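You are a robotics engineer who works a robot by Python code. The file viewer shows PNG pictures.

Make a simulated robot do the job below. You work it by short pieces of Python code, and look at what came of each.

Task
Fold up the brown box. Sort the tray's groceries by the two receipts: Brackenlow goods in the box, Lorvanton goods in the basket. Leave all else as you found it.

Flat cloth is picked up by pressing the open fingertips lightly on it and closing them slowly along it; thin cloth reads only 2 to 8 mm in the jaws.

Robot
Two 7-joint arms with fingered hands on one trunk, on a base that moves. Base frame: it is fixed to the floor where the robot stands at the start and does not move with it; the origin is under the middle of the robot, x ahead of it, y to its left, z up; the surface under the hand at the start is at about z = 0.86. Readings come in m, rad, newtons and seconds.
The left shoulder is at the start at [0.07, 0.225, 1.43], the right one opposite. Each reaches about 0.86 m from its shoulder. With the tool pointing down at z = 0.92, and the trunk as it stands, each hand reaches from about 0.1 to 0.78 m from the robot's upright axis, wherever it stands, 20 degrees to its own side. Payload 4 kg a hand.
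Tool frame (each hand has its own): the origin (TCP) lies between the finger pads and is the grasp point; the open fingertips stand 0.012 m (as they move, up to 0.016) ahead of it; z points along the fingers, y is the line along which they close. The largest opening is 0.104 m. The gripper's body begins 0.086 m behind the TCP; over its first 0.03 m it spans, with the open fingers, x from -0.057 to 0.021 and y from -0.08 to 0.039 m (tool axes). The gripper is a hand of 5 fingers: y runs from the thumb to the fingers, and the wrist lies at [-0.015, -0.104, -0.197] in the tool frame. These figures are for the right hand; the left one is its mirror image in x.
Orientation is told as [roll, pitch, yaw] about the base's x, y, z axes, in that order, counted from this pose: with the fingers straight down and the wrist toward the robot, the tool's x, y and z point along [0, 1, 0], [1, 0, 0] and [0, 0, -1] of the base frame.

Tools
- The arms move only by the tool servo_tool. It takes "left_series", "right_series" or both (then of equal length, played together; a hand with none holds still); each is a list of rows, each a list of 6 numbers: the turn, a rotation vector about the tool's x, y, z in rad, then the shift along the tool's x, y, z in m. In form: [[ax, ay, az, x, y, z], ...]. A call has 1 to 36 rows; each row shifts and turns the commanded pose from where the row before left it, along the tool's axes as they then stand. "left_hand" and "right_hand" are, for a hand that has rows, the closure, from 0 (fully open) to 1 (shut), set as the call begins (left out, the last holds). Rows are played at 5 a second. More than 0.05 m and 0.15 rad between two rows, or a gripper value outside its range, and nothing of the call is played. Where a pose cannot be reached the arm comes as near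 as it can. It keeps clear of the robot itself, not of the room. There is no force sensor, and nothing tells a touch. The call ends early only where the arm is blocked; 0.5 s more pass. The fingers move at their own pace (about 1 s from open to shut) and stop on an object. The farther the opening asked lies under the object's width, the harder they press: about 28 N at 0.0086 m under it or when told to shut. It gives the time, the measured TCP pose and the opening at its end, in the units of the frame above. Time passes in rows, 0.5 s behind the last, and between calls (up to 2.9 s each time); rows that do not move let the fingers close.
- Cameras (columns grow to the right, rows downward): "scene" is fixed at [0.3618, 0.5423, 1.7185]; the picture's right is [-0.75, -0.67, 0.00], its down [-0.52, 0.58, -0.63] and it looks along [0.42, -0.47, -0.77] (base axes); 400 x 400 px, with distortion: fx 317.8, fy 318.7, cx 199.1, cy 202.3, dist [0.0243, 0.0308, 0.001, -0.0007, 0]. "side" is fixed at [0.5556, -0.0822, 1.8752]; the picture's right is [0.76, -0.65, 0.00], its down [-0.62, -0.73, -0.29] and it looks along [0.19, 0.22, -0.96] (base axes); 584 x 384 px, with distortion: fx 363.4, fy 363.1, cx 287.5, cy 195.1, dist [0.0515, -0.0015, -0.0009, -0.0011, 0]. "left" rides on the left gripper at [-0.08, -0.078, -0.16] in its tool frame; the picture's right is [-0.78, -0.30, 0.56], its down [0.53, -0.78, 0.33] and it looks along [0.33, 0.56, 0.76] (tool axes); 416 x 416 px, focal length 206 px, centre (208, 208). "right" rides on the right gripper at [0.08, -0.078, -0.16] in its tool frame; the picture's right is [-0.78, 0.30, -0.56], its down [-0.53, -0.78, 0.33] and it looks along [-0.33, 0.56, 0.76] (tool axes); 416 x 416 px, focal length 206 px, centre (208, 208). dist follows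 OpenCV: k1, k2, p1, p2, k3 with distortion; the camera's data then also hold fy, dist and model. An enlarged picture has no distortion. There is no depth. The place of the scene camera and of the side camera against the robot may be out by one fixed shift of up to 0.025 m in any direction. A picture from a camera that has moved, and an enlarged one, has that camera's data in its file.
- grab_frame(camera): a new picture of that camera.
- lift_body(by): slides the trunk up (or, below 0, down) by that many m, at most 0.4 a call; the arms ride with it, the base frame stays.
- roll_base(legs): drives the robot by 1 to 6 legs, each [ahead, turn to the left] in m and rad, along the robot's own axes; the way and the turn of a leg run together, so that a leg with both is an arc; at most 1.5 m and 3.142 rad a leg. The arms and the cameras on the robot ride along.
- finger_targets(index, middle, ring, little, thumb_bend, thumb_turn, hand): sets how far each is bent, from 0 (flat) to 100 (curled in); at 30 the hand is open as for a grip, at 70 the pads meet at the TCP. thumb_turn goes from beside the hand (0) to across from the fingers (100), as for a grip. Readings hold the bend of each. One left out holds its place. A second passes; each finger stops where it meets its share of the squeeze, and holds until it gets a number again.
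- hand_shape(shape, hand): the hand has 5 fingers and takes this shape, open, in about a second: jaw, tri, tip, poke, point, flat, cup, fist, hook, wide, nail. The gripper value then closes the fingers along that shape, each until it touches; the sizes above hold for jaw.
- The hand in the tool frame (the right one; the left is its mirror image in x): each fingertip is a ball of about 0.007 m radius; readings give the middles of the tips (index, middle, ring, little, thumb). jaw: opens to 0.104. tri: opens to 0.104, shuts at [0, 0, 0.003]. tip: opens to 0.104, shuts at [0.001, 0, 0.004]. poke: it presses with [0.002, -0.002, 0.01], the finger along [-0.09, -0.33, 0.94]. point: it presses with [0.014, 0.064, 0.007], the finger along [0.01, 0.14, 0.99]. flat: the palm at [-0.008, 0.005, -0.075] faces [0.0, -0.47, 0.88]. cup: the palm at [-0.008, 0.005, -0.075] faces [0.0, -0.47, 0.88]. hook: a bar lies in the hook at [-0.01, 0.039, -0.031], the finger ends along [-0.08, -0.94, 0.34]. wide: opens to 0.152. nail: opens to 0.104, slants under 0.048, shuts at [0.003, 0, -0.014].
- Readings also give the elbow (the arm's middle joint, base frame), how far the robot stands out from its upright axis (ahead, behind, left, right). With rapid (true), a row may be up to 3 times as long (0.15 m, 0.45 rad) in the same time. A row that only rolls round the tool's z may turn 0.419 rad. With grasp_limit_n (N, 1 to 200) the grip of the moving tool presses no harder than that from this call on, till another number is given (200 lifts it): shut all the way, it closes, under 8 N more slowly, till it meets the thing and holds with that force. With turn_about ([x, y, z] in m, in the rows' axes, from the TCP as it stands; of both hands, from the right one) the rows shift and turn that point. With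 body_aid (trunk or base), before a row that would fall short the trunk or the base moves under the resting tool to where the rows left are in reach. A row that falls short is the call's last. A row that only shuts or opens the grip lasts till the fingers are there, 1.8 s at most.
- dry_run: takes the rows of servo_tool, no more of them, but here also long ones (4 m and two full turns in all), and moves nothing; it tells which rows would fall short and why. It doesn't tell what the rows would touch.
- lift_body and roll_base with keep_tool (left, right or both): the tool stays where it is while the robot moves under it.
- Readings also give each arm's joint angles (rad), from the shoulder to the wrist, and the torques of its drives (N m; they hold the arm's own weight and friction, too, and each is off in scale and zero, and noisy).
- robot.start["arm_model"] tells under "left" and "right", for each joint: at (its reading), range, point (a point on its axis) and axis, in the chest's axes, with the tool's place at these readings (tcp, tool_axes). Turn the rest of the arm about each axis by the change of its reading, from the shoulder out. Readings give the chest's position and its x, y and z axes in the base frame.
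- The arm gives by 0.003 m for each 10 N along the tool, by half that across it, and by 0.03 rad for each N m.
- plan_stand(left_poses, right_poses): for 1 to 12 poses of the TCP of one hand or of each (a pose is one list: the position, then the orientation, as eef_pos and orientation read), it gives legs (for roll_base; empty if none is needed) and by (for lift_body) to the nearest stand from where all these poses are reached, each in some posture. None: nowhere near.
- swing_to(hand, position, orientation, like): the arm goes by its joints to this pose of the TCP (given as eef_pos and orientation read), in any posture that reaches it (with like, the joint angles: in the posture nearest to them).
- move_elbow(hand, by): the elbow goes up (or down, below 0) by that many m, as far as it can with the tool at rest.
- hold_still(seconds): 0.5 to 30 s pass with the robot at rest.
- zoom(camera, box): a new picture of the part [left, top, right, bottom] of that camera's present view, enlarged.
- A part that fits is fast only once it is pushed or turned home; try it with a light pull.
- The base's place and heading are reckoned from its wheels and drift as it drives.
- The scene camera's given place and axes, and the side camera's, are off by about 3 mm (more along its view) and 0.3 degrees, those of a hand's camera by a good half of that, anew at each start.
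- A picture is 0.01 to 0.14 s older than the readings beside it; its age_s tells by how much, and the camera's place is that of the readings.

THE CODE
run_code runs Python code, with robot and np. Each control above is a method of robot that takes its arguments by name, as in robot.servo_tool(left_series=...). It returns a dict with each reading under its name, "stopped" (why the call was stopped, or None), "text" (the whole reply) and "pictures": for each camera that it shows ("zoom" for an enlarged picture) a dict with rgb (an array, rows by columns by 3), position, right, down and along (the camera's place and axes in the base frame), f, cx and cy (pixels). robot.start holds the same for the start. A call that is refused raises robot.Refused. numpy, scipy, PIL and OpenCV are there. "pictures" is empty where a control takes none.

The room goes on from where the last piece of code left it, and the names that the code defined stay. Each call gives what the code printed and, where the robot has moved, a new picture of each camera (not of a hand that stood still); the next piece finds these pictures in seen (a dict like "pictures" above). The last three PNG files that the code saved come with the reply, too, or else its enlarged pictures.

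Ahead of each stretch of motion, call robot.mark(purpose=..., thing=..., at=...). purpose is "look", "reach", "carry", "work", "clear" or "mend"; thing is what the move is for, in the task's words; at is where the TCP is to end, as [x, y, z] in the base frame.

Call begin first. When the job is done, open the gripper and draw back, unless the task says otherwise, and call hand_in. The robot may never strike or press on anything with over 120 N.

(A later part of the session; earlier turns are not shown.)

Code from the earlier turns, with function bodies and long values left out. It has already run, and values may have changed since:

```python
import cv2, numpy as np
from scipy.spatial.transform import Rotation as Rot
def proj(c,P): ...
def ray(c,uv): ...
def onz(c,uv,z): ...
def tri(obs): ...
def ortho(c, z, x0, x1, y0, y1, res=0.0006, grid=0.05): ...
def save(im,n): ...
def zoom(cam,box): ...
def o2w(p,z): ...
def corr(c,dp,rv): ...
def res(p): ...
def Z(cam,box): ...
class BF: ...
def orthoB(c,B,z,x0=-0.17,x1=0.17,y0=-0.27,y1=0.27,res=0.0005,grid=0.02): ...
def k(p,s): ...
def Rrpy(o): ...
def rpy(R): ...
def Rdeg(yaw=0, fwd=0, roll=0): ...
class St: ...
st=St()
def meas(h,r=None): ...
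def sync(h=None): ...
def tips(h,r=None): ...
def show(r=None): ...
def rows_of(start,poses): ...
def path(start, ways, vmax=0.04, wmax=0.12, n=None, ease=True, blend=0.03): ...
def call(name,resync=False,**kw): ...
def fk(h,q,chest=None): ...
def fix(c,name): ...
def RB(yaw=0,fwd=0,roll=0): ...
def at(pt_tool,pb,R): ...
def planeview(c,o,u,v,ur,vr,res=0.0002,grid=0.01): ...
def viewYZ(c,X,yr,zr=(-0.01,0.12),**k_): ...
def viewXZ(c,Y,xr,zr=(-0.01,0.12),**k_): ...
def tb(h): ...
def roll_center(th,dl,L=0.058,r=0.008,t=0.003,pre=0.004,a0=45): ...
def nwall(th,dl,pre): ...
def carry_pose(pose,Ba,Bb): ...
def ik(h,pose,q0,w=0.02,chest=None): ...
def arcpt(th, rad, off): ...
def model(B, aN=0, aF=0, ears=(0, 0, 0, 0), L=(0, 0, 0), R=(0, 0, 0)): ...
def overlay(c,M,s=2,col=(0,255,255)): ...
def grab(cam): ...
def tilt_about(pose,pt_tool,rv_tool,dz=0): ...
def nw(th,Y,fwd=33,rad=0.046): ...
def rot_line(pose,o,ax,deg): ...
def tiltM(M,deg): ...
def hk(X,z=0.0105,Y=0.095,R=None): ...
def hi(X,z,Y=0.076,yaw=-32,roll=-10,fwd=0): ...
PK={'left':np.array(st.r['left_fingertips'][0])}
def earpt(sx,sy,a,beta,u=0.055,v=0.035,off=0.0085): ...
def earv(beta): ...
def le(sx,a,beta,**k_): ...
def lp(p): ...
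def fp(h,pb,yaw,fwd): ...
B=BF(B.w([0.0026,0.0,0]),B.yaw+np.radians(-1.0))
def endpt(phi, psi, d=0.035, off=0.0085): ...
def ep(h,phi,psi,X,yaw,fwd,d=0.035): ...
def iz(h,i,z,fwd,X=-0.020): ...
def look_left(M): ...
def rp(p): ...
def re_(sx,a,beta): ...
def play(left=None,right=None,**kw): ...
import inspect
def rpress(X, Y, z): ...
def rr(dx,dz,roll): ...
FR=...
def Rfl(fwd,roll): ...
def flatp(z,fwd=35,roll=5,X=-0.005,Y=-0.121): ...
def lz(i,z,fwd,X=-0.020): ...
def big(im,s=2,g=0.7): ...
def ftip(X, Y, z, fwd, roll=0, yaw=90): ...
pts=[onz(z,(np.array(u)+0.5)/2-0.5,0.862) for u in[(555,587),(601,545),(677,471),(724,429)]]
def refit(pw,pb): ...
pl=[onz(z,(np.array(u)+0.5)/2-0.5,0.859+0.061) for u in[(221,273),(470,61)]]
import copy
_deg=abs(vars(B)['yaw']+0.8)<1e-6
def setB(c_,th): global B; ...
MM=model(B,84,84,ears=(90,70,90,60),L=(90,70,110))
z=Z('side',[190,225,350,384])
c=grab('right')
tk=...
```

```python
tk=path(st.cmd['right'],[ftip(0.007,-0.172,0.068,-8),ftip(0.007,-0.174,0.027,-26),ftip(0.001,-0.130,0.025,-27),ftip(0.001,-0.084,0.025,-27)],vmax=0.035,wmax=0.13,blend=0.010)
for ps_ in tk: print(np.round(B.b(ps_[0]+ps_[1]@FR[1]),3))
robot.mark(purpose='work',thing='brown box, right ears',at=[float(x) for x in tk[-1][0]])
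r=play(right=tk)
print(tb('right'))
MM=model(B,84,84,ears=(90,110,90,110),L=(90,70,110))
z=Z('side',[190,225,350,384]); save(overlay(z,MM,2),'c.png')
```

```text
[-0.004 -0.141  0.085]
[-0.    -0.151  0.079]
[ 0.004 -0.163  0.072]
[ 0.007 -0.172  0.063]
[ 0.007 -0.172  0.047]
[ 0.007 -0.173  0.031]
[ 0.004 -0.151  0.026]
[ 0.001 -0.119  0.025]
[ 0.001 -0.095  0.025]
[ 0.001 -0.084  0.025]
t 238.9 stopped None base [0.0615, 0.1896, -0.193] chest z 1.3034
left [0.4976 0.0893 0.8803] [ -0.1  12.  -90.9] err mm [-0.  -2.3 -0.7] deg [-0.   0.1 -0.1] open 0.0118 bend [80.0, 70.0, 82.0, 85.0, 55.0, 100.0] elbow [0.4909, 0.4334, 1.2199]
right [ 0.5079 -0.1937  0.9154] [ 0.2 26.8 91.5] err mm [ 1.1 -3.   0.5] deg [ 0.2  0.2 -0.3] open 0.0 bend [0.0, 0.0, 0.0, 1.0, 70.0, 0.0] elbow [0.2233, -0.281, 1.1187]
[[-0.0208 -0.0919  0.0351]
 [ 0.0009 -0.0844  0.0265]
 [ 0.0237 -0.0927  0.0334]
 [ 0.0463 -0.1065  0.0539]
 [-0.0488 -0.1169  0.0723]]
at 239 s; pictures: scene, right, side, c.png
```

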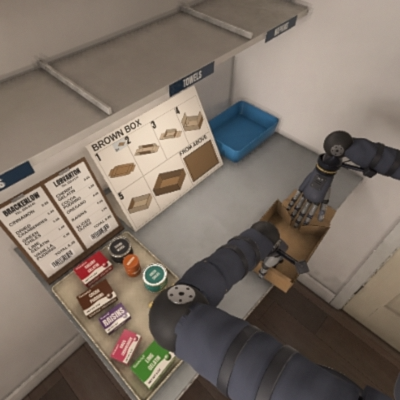

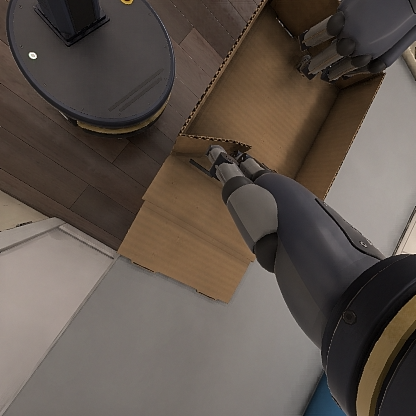

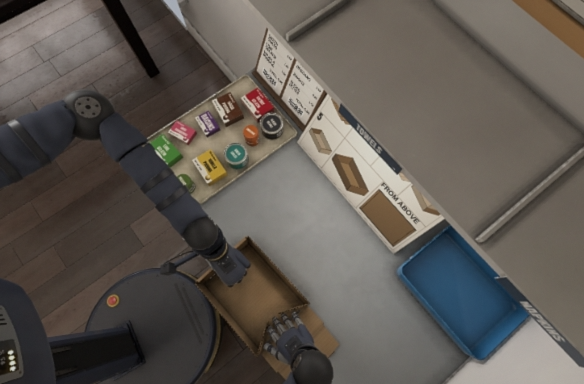

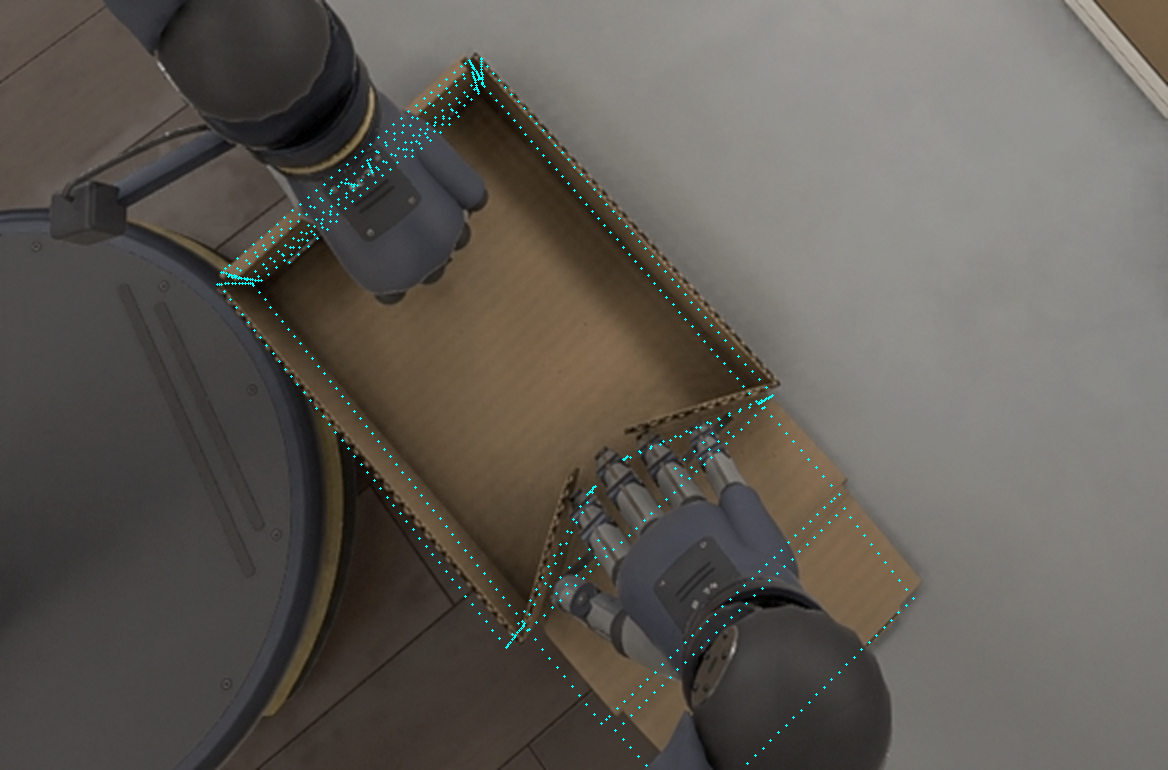

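```python
def Rg(yaw,fwd,ry=0,rx=0): return B.R@Rot.from_euler('xy',[rx,ry],degrees=True).as_matrix()@Rdeg(yaw,fwd)
Rp=Rg(78,12,14)
mid=at(PK['right'],[0.068,-0.045,0.100],Rg(80,4,12))
up=path(st.cmd['right'],[ftip(0.004,-0.104,0.045,-25),ftip(0.012,-0.095,0.095,-16),mid],vmax=0.04,wmax=0.13,blend=0.015)
for p,R in up: print(np.round(B.b(p+R@FR[1]),3),np.round(B.b(p+R@FR[4]),3))
hov=at(PK['right'],[0.064,0.1135,0.082],Rp)
play(right=up,dry=True)
for ps_ in (mid,hov):
    q,e=ik('right',ps_,st.r['right_joint angles']); print(np.round(q,2),round(e,4),np.round([B.b(x) for x in fk('right',q)[2][[3,5,6]]],3))
print('left pts',np.round([B.b(x) for x in fk('left',st.r['left_joint angles'])[2][[3,5,6]]],3))
pl_,Rl_=meas('left')
print('left hand box',np.round([B.b(pl_+Rl_@np.array([x,y,z])) for x in(0.058,) for y in(-0.068,0.04) for z in(-0.03,-0.129)],3))
print('right hand box',np.round([B.b(hov[0]+hov[1]@np.array([x,y,z])) for x in(0.023,) for y in(-0.055,0.041) for z in(-0.03,-0.129)],3), B.b(hov[0]+hov[1]@np.array([0.08,-0.078,-0.16])))
```

```text
[ 0.003 -0.098  0.04 ] [-0.046 -0.128  0.087]
[ 0.009 -0.098  0.075] [-0.041 -0.133  0.119]
[ 0.021 -0.079  0.098] [-0.028 -0.117  0.139]
[ 0.041 -0.046  0.104] [-0.009 -0.085  0.144]
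[ 0.061 -0.014  0.11 ] [ 0.011 -0.053  0.149]
[0.081 0.017 0.116] [ 0.031 -0.022  0.154]
[0.096 0.04  0.12 ] [0.046 0.    0.158]
[0.104 0.051 0.122] [0.053 0.011 0.159]
every row is in reach
right fingertips at the last pose, as now bent (base frame): [[0.591, 0.041, 0.993], [0.613, 0.049, 0.984], [0.633, 0.036, 0.982], [0.655, 0.01, 0.989], [0.562, 0.005, 1.019]]
[ 0.87  0.37 -0.63  1.09  1.41 -1.67 -1.12] 0.0002 [[-0.205 -0.187  0.257]
 [ 0.104 -0.168  0.289]
 [ 0.101 -0.132  0.247]]
[ 0.76  0.17 -0.67  1.2   1.34 -1.46 -0.91] 0.0002 [[-0.204 -0.121  0.217]
 [ 0.092 -0.034  0.254]
 [ 0.092  0.006  0.216]]
left pts [[-0.005  0.437  0.362]
 [ 0.007  0.153  0.235]
 [ 0.006  0.13   0.186]]
left hand box [[0.05  0.151 0.065]
 [0.049 0.131 0.162]
 [0.045 0.046 0.042]
 [0.044 0.025 0.139]]
right hand box [[0.036 0.055 0.11 ]
 [0.055 0.035 0.205]
 [0.06  0.147 0.124]
 [0.079 0.127 0.219]] [0.0016 0.0184 0.2443]
at 239 s; pictures: scene, side
```

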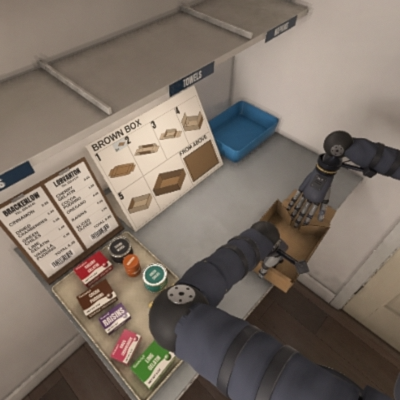

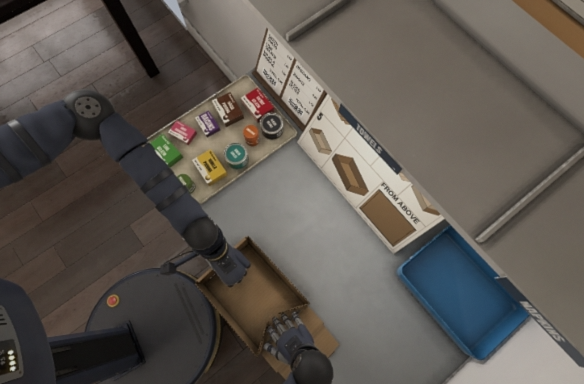

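```python
Rp=Rg(89,11,17)
mid=at(PK['right'],[0.066,-0.060,0.098],Rg(89,3,13))
up=path(st.cmd['right'],[ftip(0.004,-0.104,0.045,-25),ftip(0.012,-0.095,0.095,-16),mid],vmax=0.04,wmax=0.13,blend=0.015)
hov=at(PK['right'],[0.068,0.1135,0.080],Rp)
robot.mark(purpose='reach',thing='brown box, top of the left wall',at=[float(x) for x in hov[0]])
r=play(right=up,quiet=True)
r=call('hand_shape',shape='poke',hand='right')
ap=path(st.cmd['right'],[at(PK['right'],[0.071,0.085,0.094],Rp),hov],vmax=0.04,blend=0.015)
play(right=ap+[at(PK['right'],[0.068,0.1135,0.066],Rp),at(PK['right'],[0.068,0.1135,0.058],Rp)],dry=True)
MM=model(B,84,84,ears=(90,88,90,88),L=(90,70,110))
z=Z('side',[190,225,350,384]); save(overlay(z,MM,2),'c.png')
```

```text
every row is in reach
right fingertips at the last pose, as now bent (base frame): [[0.576, 0.108, 0.918], [0.6, 0.094, 0.959], [0.617, 0.089, 0.961], [0.632, 0.086, 0.961], [0.579, 0.097, 0.959]]
at 242 s; pictures: scene, right, side, c.png
```

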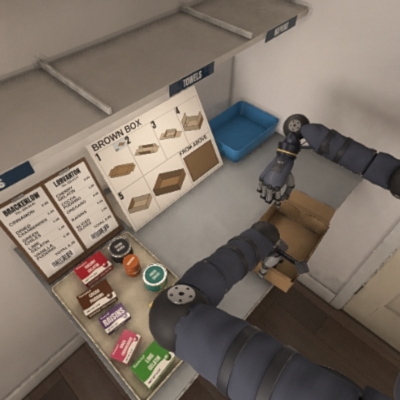

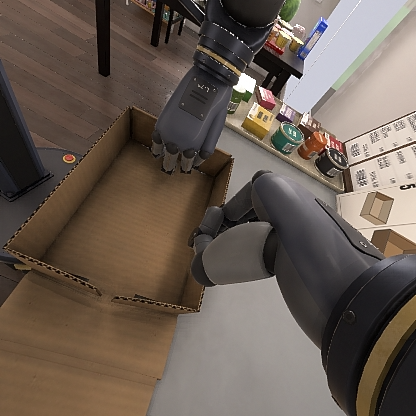

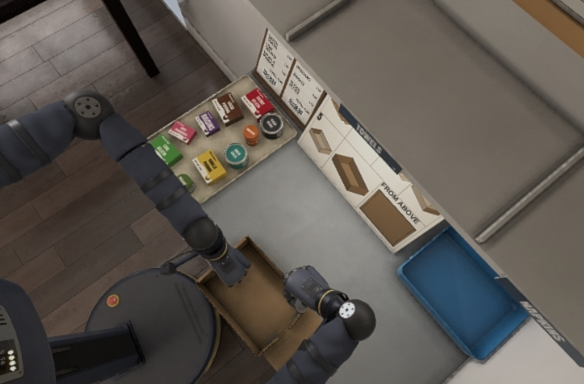

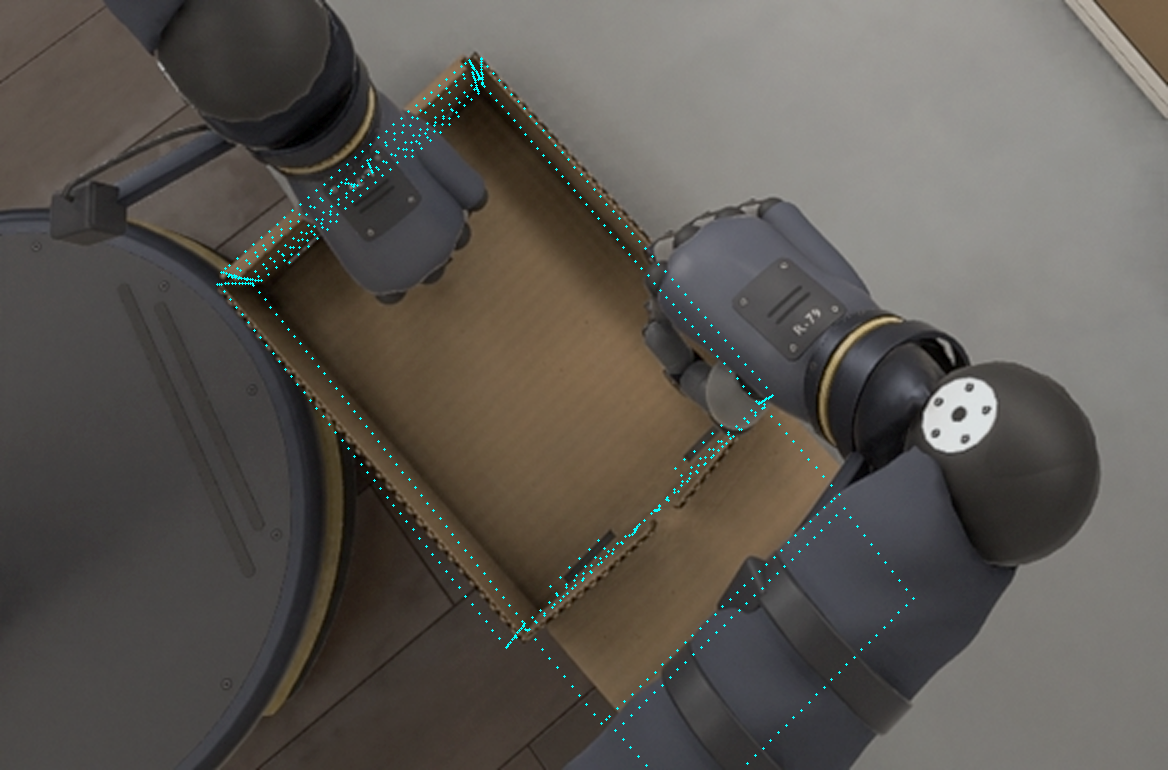

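```python
c=grab('right')
u=proj(c,B.w([0.066,0.113,0.045]))[0]
zr=robot.zoom(camera='right',box=[int(u[0]-35),int(u[1]-35),int(u[0]+35),int(u[1]+35)])['pictures']['zoom']
pts=[onz(z,(np.array(u)+0.5)/2-0.5,0.862) for u in[(567,581),(613,534)]]
pl=[onz(z,(np.array(u)+0.5)/2-0.5,0.859+0.061) for u in[(221,273),(466,57)]]
c_,th=refit(pts+pl,[[-.060,-.1125],[-.027,-.1125],[-.083,.120],[.083,.120]])
setB(c_,th)
MM=model(B,84,84,ears=(90,82,90,82),L=(90,70,110))
save(overlay(zr,{k:MM[k] for k in('L1','F','floor')},2),'a.png')
zs=Z('side',[228,230,268,270]); save(overlay(zs,{k:MM[k] for k in('L1','F')},2),'b.png')
print(tb('left'),tb('right')[0],np.round(meas('right')[0]-st.cmd['right'][0],4))
```

```text
res mm [[-0.5, -0.5], [-0.5, -0.8], [0.5, -0.6], [0.5, 1.9]] c [ 0.5153 -0.0041] yaw 3.46
[[-0.0141  0.1038  0.0366]
 [-0.0014  0.0912  0.0165]
 [ 0.0095  0.1019  0.0478]
 [ 0.0269  0.1021  0.0605]
 [-0.0098  0.1266  0.0257]] [ 0.0602 -0.0628  0.0968] [ 0.0002 -0.0014  0.0001]
at 242 s; pictures: a.png, b.png
```

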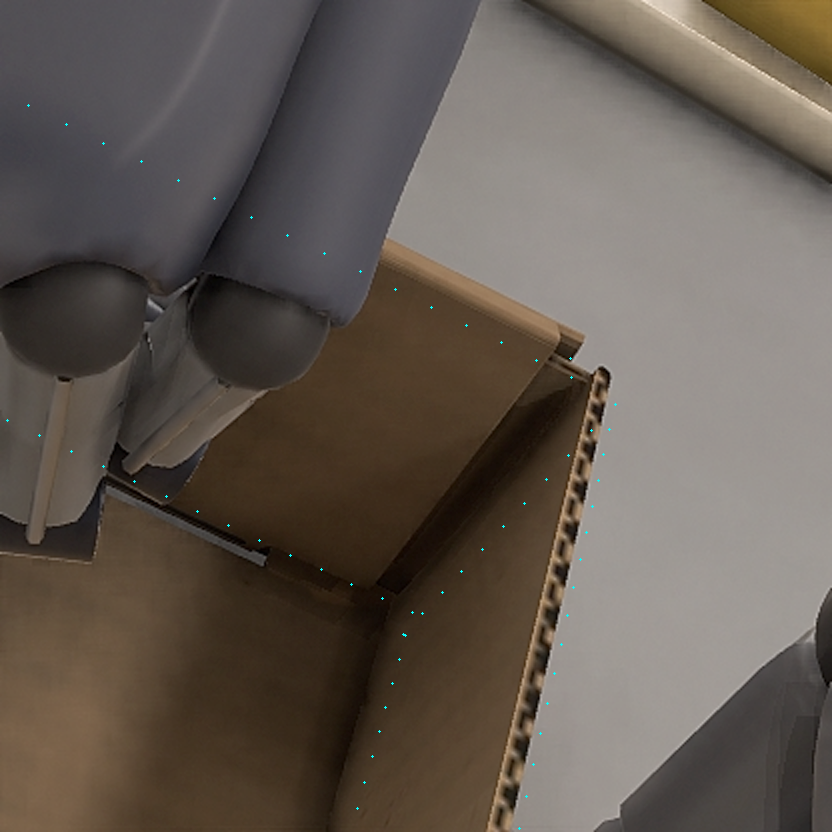

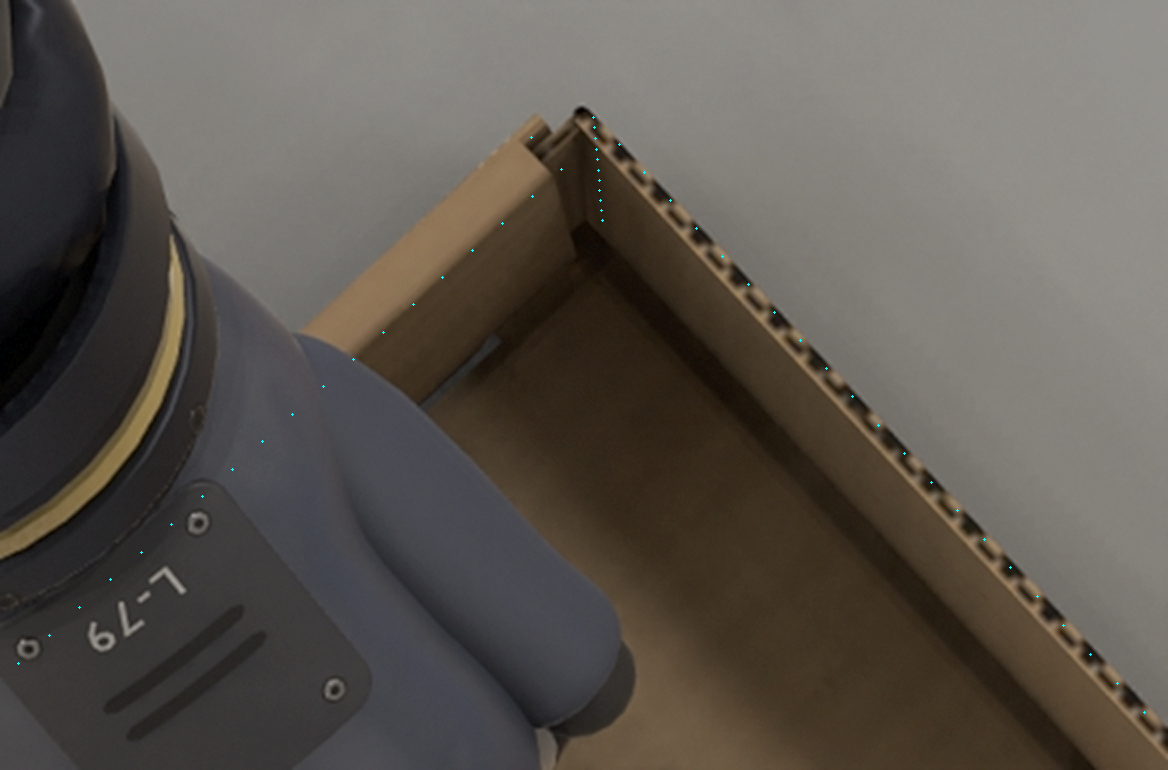

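```python
h2=lambda u:(np.array(u)+0.5)/2-0.5
for nm,a_,b_ in(('inner top',(557,340),(549,171)),('outer top',(585,335),(540,116)),('wall top',(603,371),(582,110)),('slot end',(266,563),(500,343)),('inner bottom',(372,586),(577,258))):
    p,e=tri([(zr,h2(a_)),(zs,h2(b_))]); print(nm,np.round(B.b(p),4),np.round(e,4))
```

```text
inner top [0.0771 0.1124 0.0662] [0.0014 0.0014]
outer top [0.0814 0.1194 0.0637] [0.0013 0.0013]
wall top [0.086  0.1166 0.0618] [0.0015 0.0015]
slot end [0.0584 0.1111 0.0063] [0.0012 0.0012]
inner bottom [0.0742 0.1119 0.0107] [0.0012 0.0012]
at 242 s; pictures: none, as the robot has not moved
```

```python
PKr=np.array([0.0016,0.0,0.0029])
Rp=Rg(88,11,17)
hov=at(PKr,[0.066,0.1150,0.077],Rp)
ap=path(st.cmd['right'],[at(PKr,[0.070,0.085,0.092],Rp),hov],vmax=0.04,blend=0.015)
r=play(right=ap)
print(tb('right')[0],r['right_fingertips'][0])
c=grab('right'); u=proj(c,B.w([0.060,0.113,0.05]))[0]
zr=robot.zoom(camera='right',box=[int(u[0]-50),int(u[1]-50),int(u[0]+50),int(u[1]+50)])['pictures']['zoom']; save(big(zr['rgb']),'a.png')
```

```text
t 243.7 stopped None base [0.0615, 0.1896, -0.193] chest z 1.3044
left [0.4977 0.0894 0.8803] [  0.1  12.  -90.9] err mm [ 0.1 -2.2 -0.7] deg [-0.  -0.1 -0.1] open 0.0119 bend [80.0, 70.0, 82.0, 85.0, 55.0, 100.0] elbow [0.4938, 0.4333, 1.2217]
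right [0.5758 0.1126 0.9399] [17.4 -9.9 88.4] err mm [-0.8 -1.6  1.6] deg [-0.   0.2  0.1] open 0.0 bend [71.0, 93.0, 95.0, 96.0, 100.0, 100.0] elbow [0.3444, -0.1018, 1.1085]
[0.0646 0.1143 0.078 ] [0.0019, 0.0007, 0.0038]
at 244 s; pictures: scene, right, side, a.png
```

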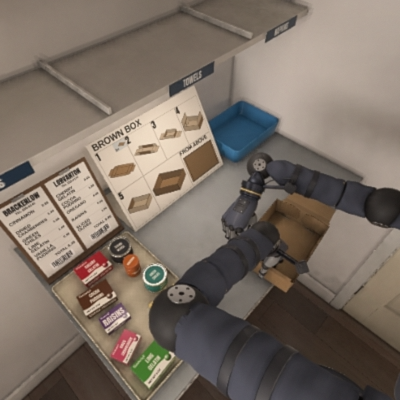

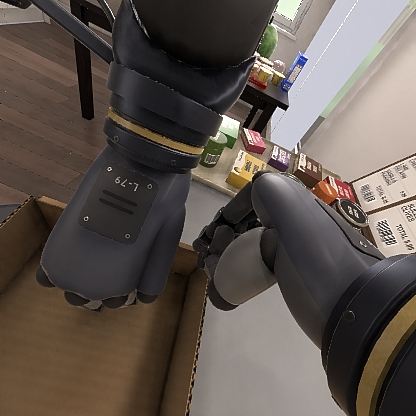

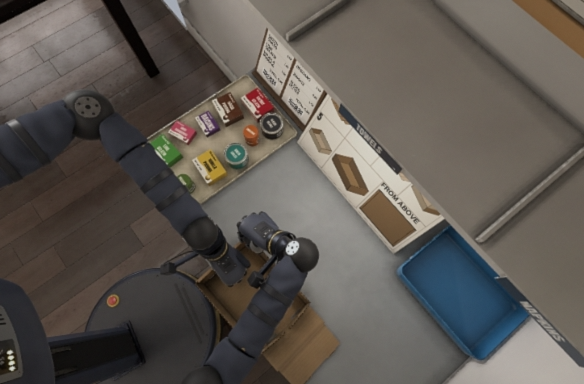

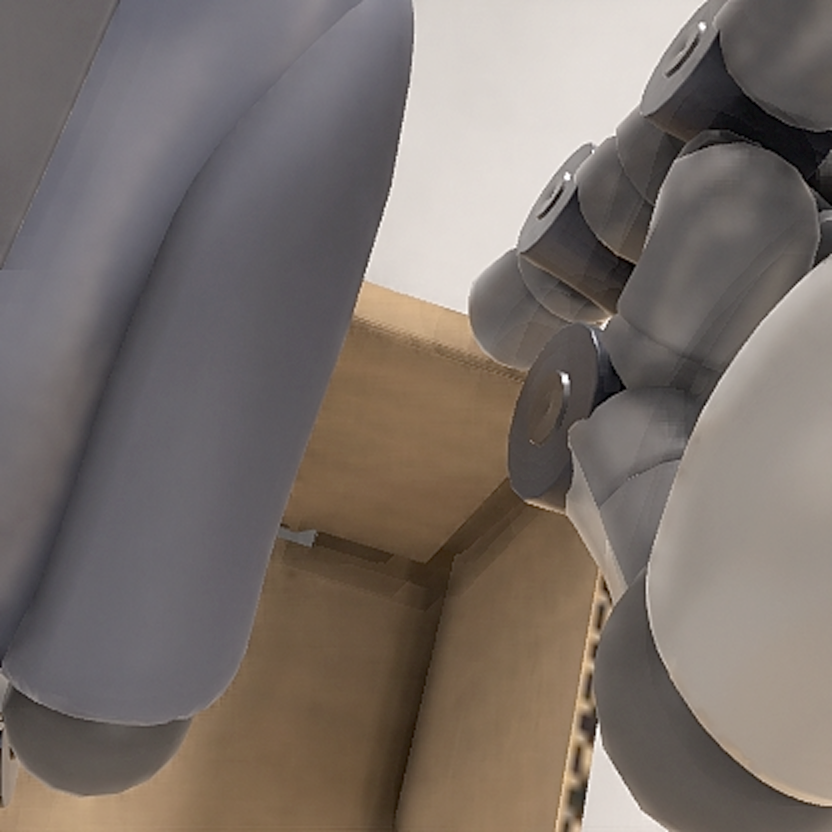

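```python
ps=[at(PKr,[0.066+dx,0.1150+dy,z_],Rp) for dx,dy,z_ in((0,-0.0003,0.071),(0,-0.001,0.066),(0.001,-0.002,0.062),(0.002,-0.003,0.058))]
robot.mark(purpose='work',thing='brown box, top of the left wall',at=[float(x) for x in ps[-1][0]])
r=play(right=ps)
print([l for l in r['text'].split('\n') if not l.startswith(('left_','right_','chest'))])
print(tb('right')[0],r['right_fingertips'][0],r['right_joint torques']); print(tb('left'))
c=grab('right'); u=proj(c,B.w([0.060,0.113,0.04]))[0]
zr=robot.zoom(camera='right',box=[int(u[0]-40),int(u[1]-40),int(u[0]+40),int(u[1]+40)])['pictures']['zoom']; save(big(zr['rgb']),'a.png')
u=proj(c,B.w([-0.060,0.113,0.03]))[0]
zr=robot.zoom(camera='right',box=[max(0,int(u[0]-40)),int(u[1]-40),max(0,int(u[0]-40))+80,int(u[1]+40)])['pictures']['zoom']; save(big(zr['rgb']),'b.png')
```

```text
t 245.1 stopped None base [0.0615, 0.1896, -0.193] chest z 1.3055
left [0.4977 0.0893 0.8804] [  0.2  11.8 -91. ] err mm [ 0.1 -2.3 -0.6] deg [-0.2 -0.2 -0.2] open 0.0124 bend [80.0, 70.0, 83.0, 85.0, 55.0, 100.0] elbow [0.4916, 0.432, 1.2195]
right [0.5794 0.1122 0.9312] [ 17.1 -10.6  88.6] err mm [ 0.6  0.9 11.9] deg [ 0.7 -0.1  0.3] open 0.0 bend [71.0, 93.0, 95.0, 96.0, 100.0, 100.0] elbow [0.3463, -0.0985, 1.1087]
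['t: 245.1', "right joints allow a turn about the tool's z of: [1.745, -0.349]", 'trunk travel left (down, up): [-0.8, 0.14]', 'robot x, y, heading: [0.0615, 0.1896, -0.193]', 'stands out: [0.673, 0.27, 0.391, 0.308]']
[0.068  0.1144 0.0699] [0.0023, 0.0014, 0.0034] [8.44, 4.34, 0.06, 0.31, -2.76, 0.94, -0.72]
[[-0.0141  0.1039  0.0367]
 [-0.0014  0.0912  0.0168]
 [ 0.0098  0.1027  0.0497]
 [ 0.0268  0.1021  0.0608]
 [-0.0093  0.1268  0.0248]]
at 245 s; pictures: scene, right, side, a.png, b.png
```

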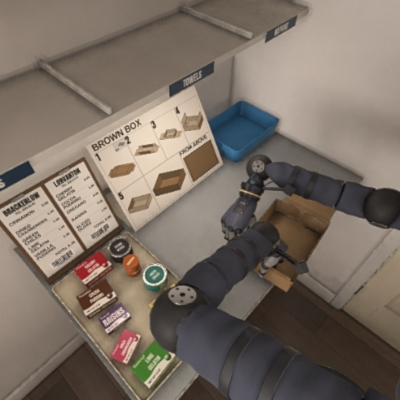

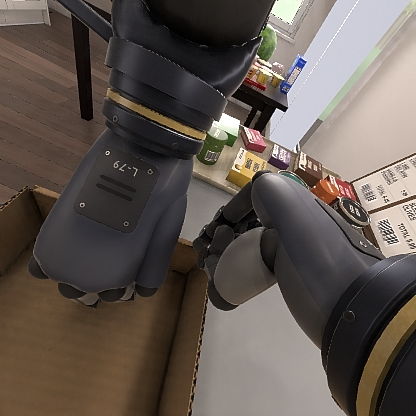

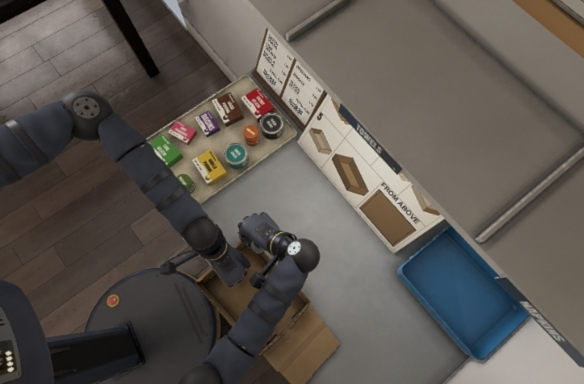

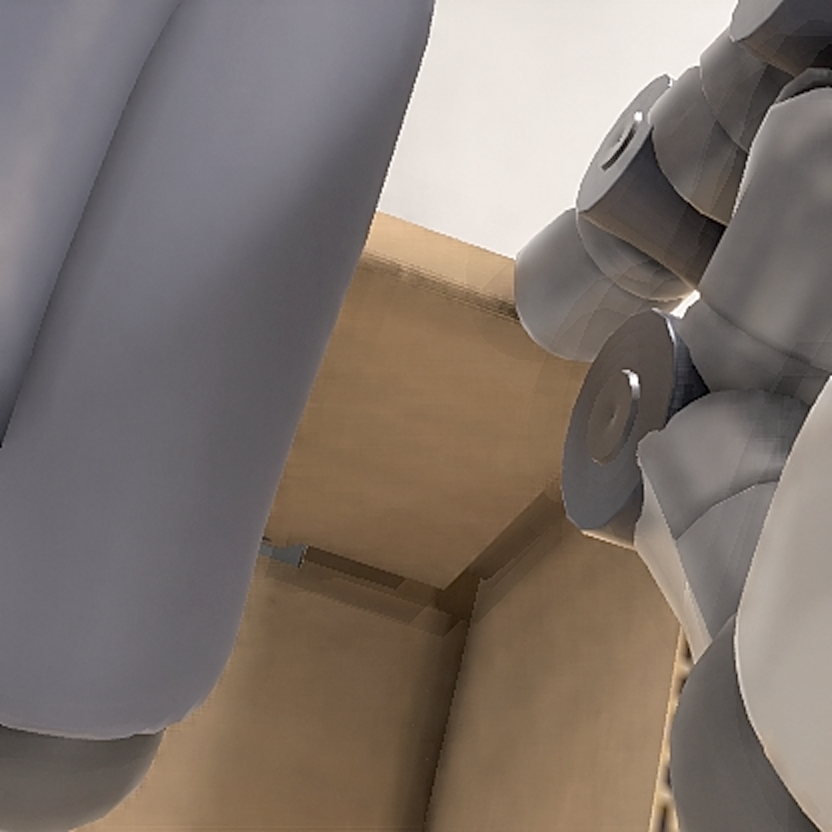

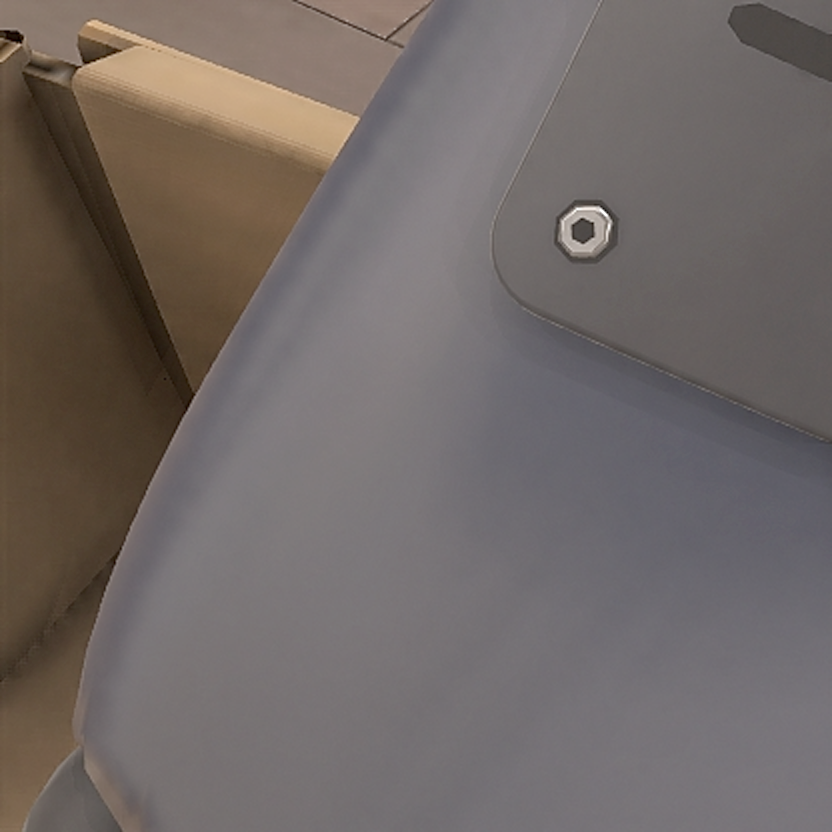

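```python
r=call('finger_targets',ring=68,little=68,hand='left'); show()
print([l for l in r['text'].split('\n') if not l.startswith(('left_','right_','chest'))])
print(tb('right')[0],r['right_joint torques']); print(tb('left'))
c=grab('right'); u=proj(c,B.w([0.060,0.113,0.04]))[0]
zr=robot.zoom(camera='right',box=[int(u[0]-40),int(u[1]-40),int(u[0]+40),int(u[1]+40)])['pictures']['zoom']; save(big(zr['rgb']),'a.png')
u=proj(c,B.w([-0.060,0.113,0.03]))[0]
zr=robot.zoom(camera='right',box=[max(0,int(u[0]-50)),int(u[1]-45),max(0,int(u[0]-50))+80,int(u[1]+35)])['pictures']['zoom']; save(big(zr['rgb']),'b.png')
```

```text
t 246.1 stopped None base [0.0615, 0.1896, -0.193] chest z 1.3054
left [0.4981 0.0891 0.88  ] [  0.3  11.8 -90.8] err mm [ 0.5 -2.5 -1. ] deg [-0.2 -0.3 -0.1] open 0.0124 bend [79.0, 70.0, 73.0, 73.0, 55.0, 100.0] elbow [0.4928, 0.4355, 1.2218]
right [0.5794 0.1125 0.9309] [ 17.2 -10.9  88.5] err mm [ 0.6  1.2 11.6] deg [ 1.  -0.   0.2] open 0.0 bend [71.0, 93.0, 95.0, 96.0, 100.0, 100.0] elbow [0.3463, -0.0985, 1.1087]
['t: 246.1', 'trunk travel left (down, up): [-0.8, 0.14]', 'robot x, y, heading: [0.0615, 0.1896, -0.193]', 'stands out: [0.673, 0.27, 0.392, 0.308]']
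[0.068  0.1147 0.0696] [8.42, 4.02, -0.39, 0.78, -3.06, 1.06, -0.67]
[[-0.0141  0.1023  0.0362]
 [-0.001   0.091   0.0164]
 [ 0.0182  0.0884  0.0258]
 [ 0.0279  0.0834  0.0369]
 [-0.009   0.1266  0.0244]]
at 246 s; pictures: scene, side, a.png, b.png
```

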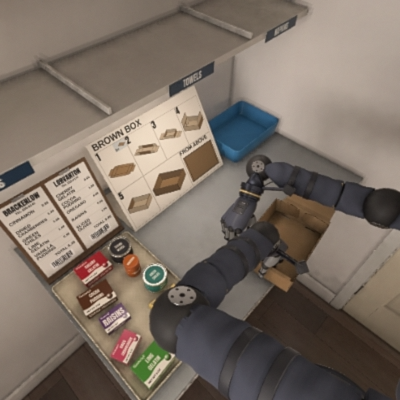

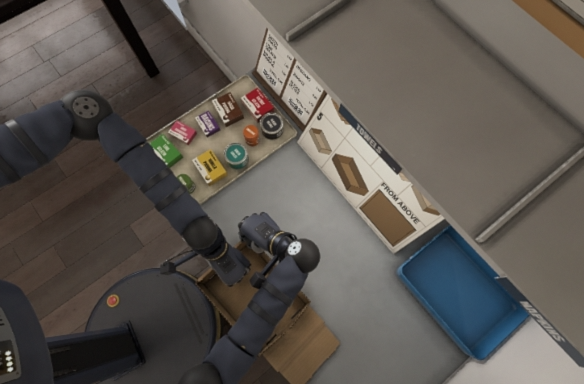

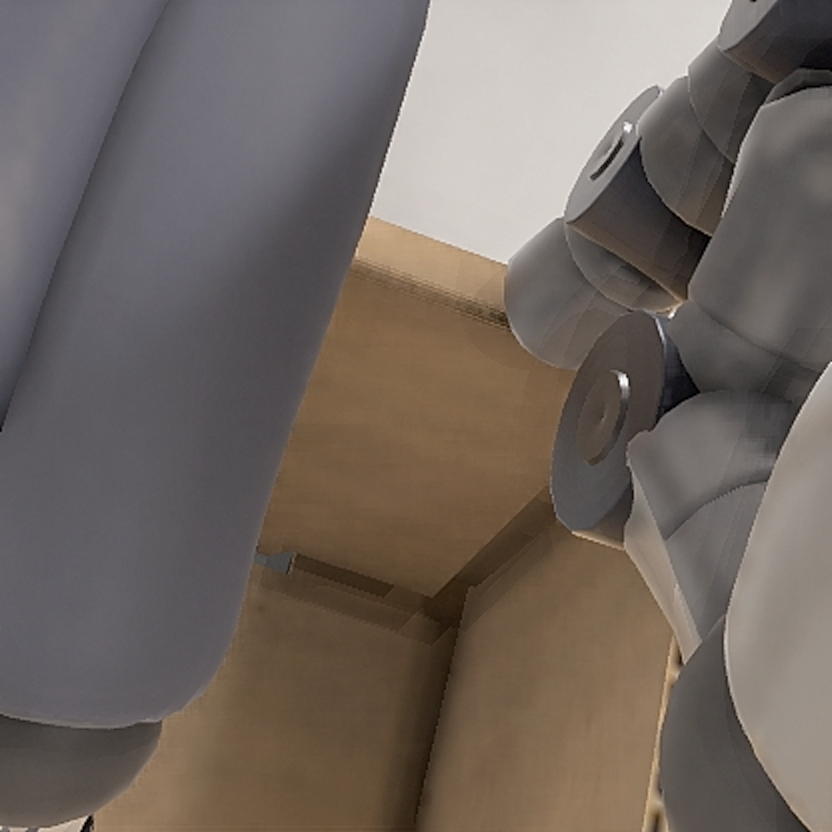

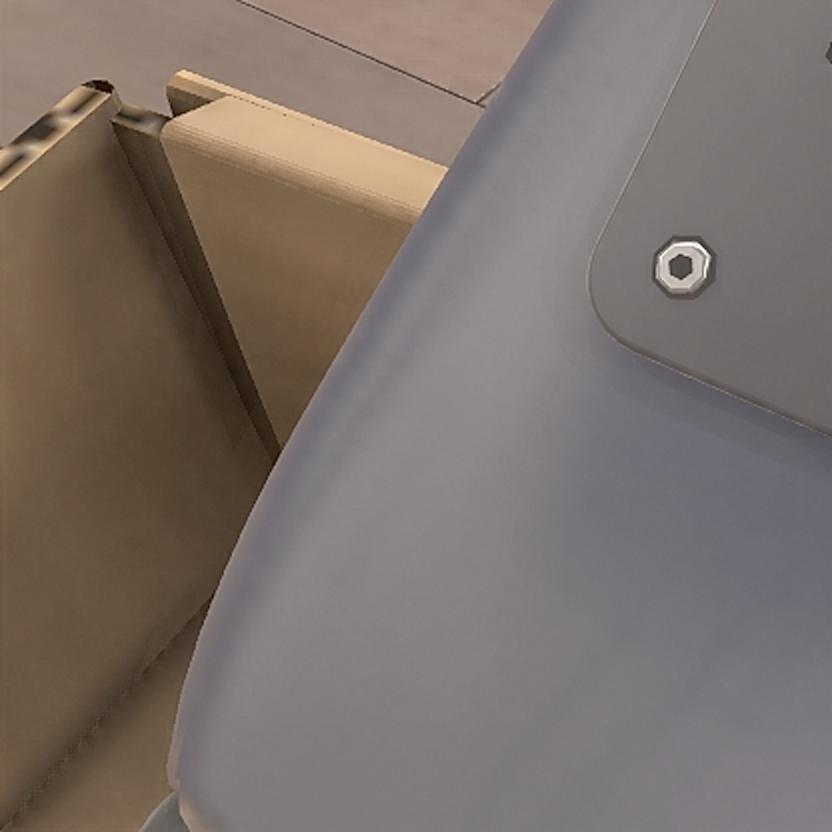

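```python
u=proj(c,B.w([0.062,0.111,0.005]))[0]
z1=robot.zoom(camera='right',box=[int(u[0]-17),int(u[1]-17),int(u[0]+17),int(u[1]+17)])['pictures']['zoom']; save(big(z1['rgb'],2,0.55),'a.png')
u=proj(c,B.w([0.060,0.113,0.04]))[0]
z2=robot.zoom(camera='right',box=[int(u[0]-40),int(u[1]-40),int(u[0]+40),int(u[1]+40)])['pictures']['zoom']
def onY(c_,uv,Y):
    o,d=ray(c_,uv); o=B.b(o); d=B.R.T@d; return o+d*(Y-o[1])/d[1]
print('slot corner on z=.003',B.b(onz(z2,h2((289,573)),0.862)))
for nm,uv in(('bottom corner',(428,596)),('top inner',(400,285)),('top outer',(400,226))): print(nm,[np.round(onY(z2,h2(uv),Y),4) for Y in(0.110,0.112,0.120)])
print(B.b(z2['position']))
zl=robot.zoom(camera='left',box=[240,170,310,240])['pictures']['zoom']; save(big(zl['rgb']),'b.png')
zs=Z('side',[194,262,228,296]); save(big(zs['rgb']),'c.png')
```

```text
slot corner on z=.003 [0.056  0.1105 0.003 ]
bottom corner [array([0.0708, 0.11  , 0.0092]), array([0.0715, 0.112 , 0.005 ]), array([ 0.0745,  0.12  , -0.0119])]
top inner [array([0.0514, 0.11  , 0.0664]), array([0.0518, 0.112 , 0.0633]), array([0.0533, 0.12  , 0.0507])]
top outer [array([0.0489, 0.11  , 0.0753]), array([0.0493, 0.112 , 0.0723]), array([0.0505, 0.12  , 0.0604])]
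[0.032  0.0047 0.2316]
at 246 s; pictures: a.png, b.png, c.png
```

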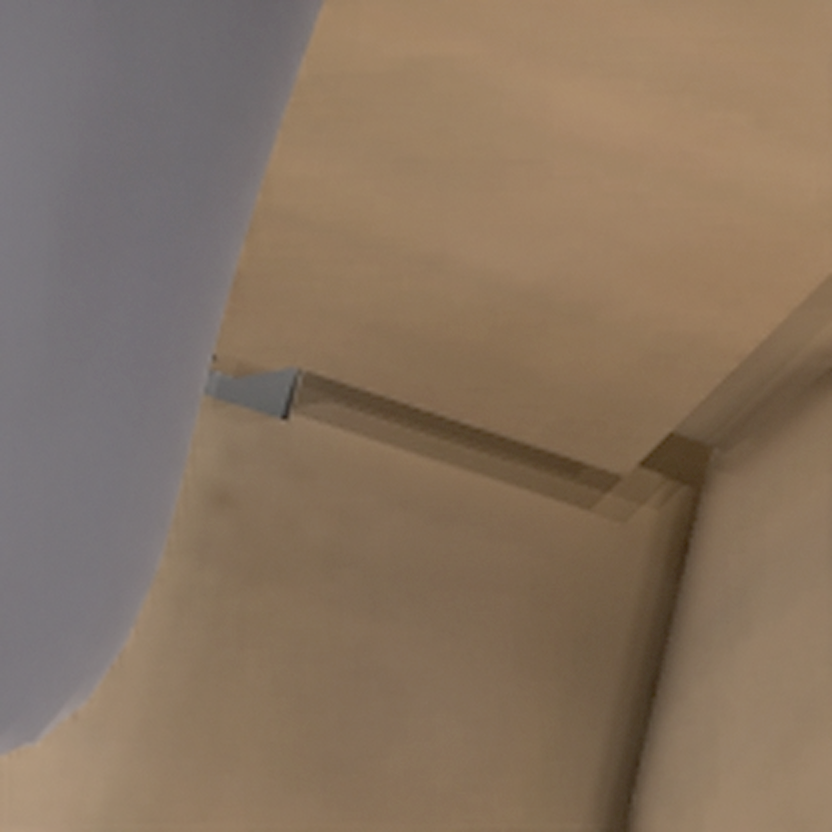

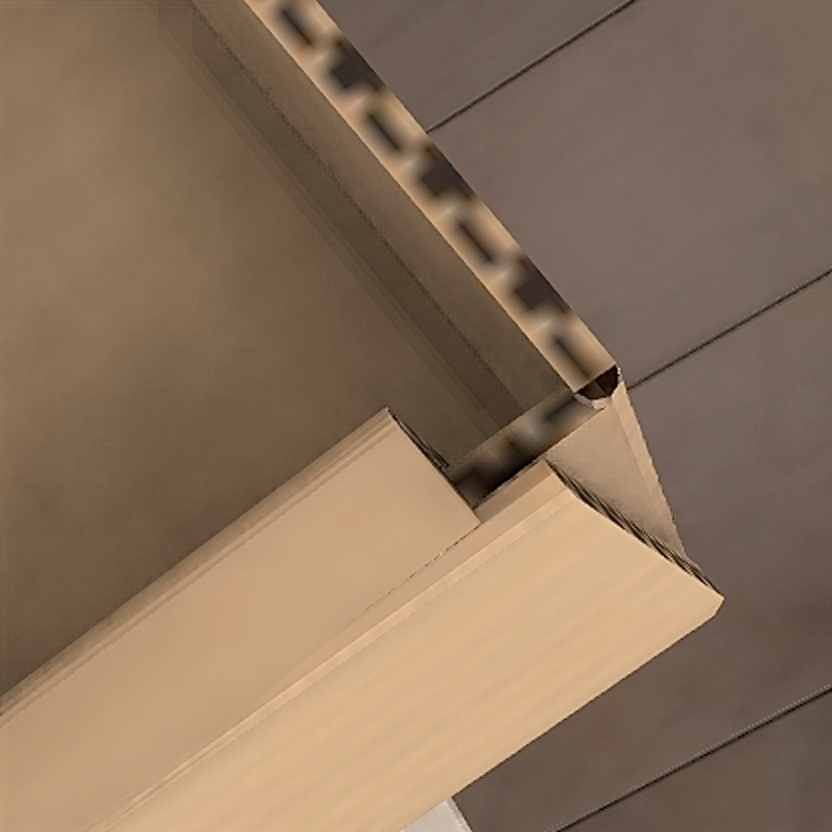

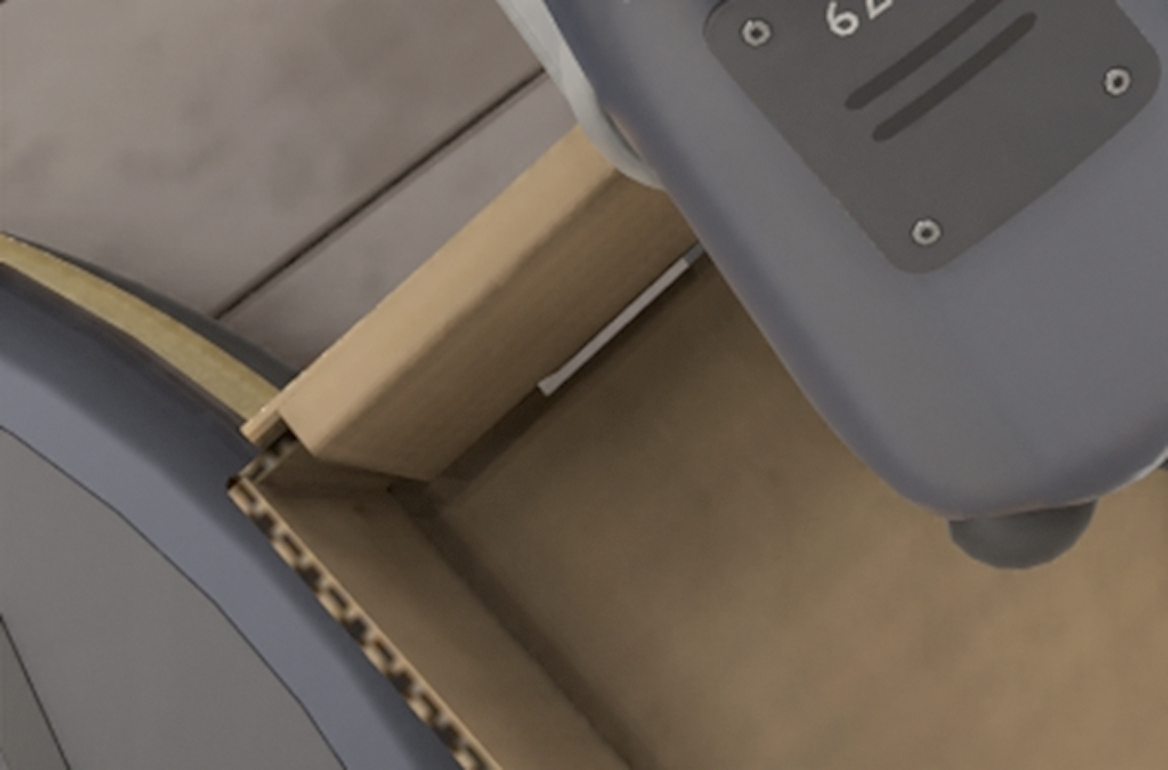

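```python
ps=[at(PKr,[0.066+dx,0.1150+dy,z_],Rp) for dx,dy,z_ in((0.002,-0.004,0.0545),(0.002,-0.0052,0.051))]
r=play(right=ps)
print([l for l in r['text'].split('\n') if not l.startswith(('left_','right_','chest'))])
print(tb('right')[0],r['right_fingertips'][0],r['right_joint torques']); print(tb('left'))
c=grab('right')
u=proj(c,B.w([0.060,0.113,0.04]))[0]
z2=robot.zoom(camera='right',box=[int(u[0]-40),int(u[1]-40),int(u[0]+40),int(u[1]+40)])['pictures']['zoom']; save(big(z2['rgb']),'a.png')
zl=robot.zoom(camera='left',box=[240,170,310,240])['pictures']['zoom']; save(big(zl['rgb']),'b.png')
zs=Z('side',[194,262,228,296]); save(big(zs['rgb']),'c.png')
```

```text
t 246.8 stopped None base [0.0615, 0.1896, -0.193] chest z 1.3058
left [0.4982 0.0894 0.8803] [  0.4  11.9 -90.8] err mm [ 0.6 -2.2 -0.7] deg [-0.1 -0.4 -0. ] open 0.0124 bend [79.0, 70.0, 72.0, 73.0, 55.0, 100.0] elbow [0.4928, 0.4355, 1.2218]
right [0.5797 0.1119 0.9308] [ 17.1 -11.2  88.6] err mm [ 0.8  2.8 18.5] deg [ 1.3 -0.2  0.3] open 0.0 bend [70.0, 93.0, 95.0, 96.0, 100.0, 100.0] elbow [0.3498, -0.0998, 1.1081]
['t: 246.8', "right joints allow a turn about the tool's z of: [1.745, -0.349]", 'trunk travel left (down, up): [-0.8, 0.14]', 'robot x, y, heading: [0.0615, 0.1896, -0.193]', 'stands out: [0.673, 0.27, 0.392, 0.308]']
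[0.0683 0.1141 0.0695] [0.0023, 0.0014, 0.0034] [5.49, 7.39, -2.8, -2.69, -5.07, 1.35, -1.1]
[[-0.0136  0.103   0.0359]
 [-0.0009  0.0913  0.0167]
 [ 0.0183  0.0887  0.0261]
 [ 0.0287  0.0825  0.0371]
 [-0.0089  0.1269  0.0248]]
at 247 s; pictures: scene, side, a.png, b.png, c.png
```

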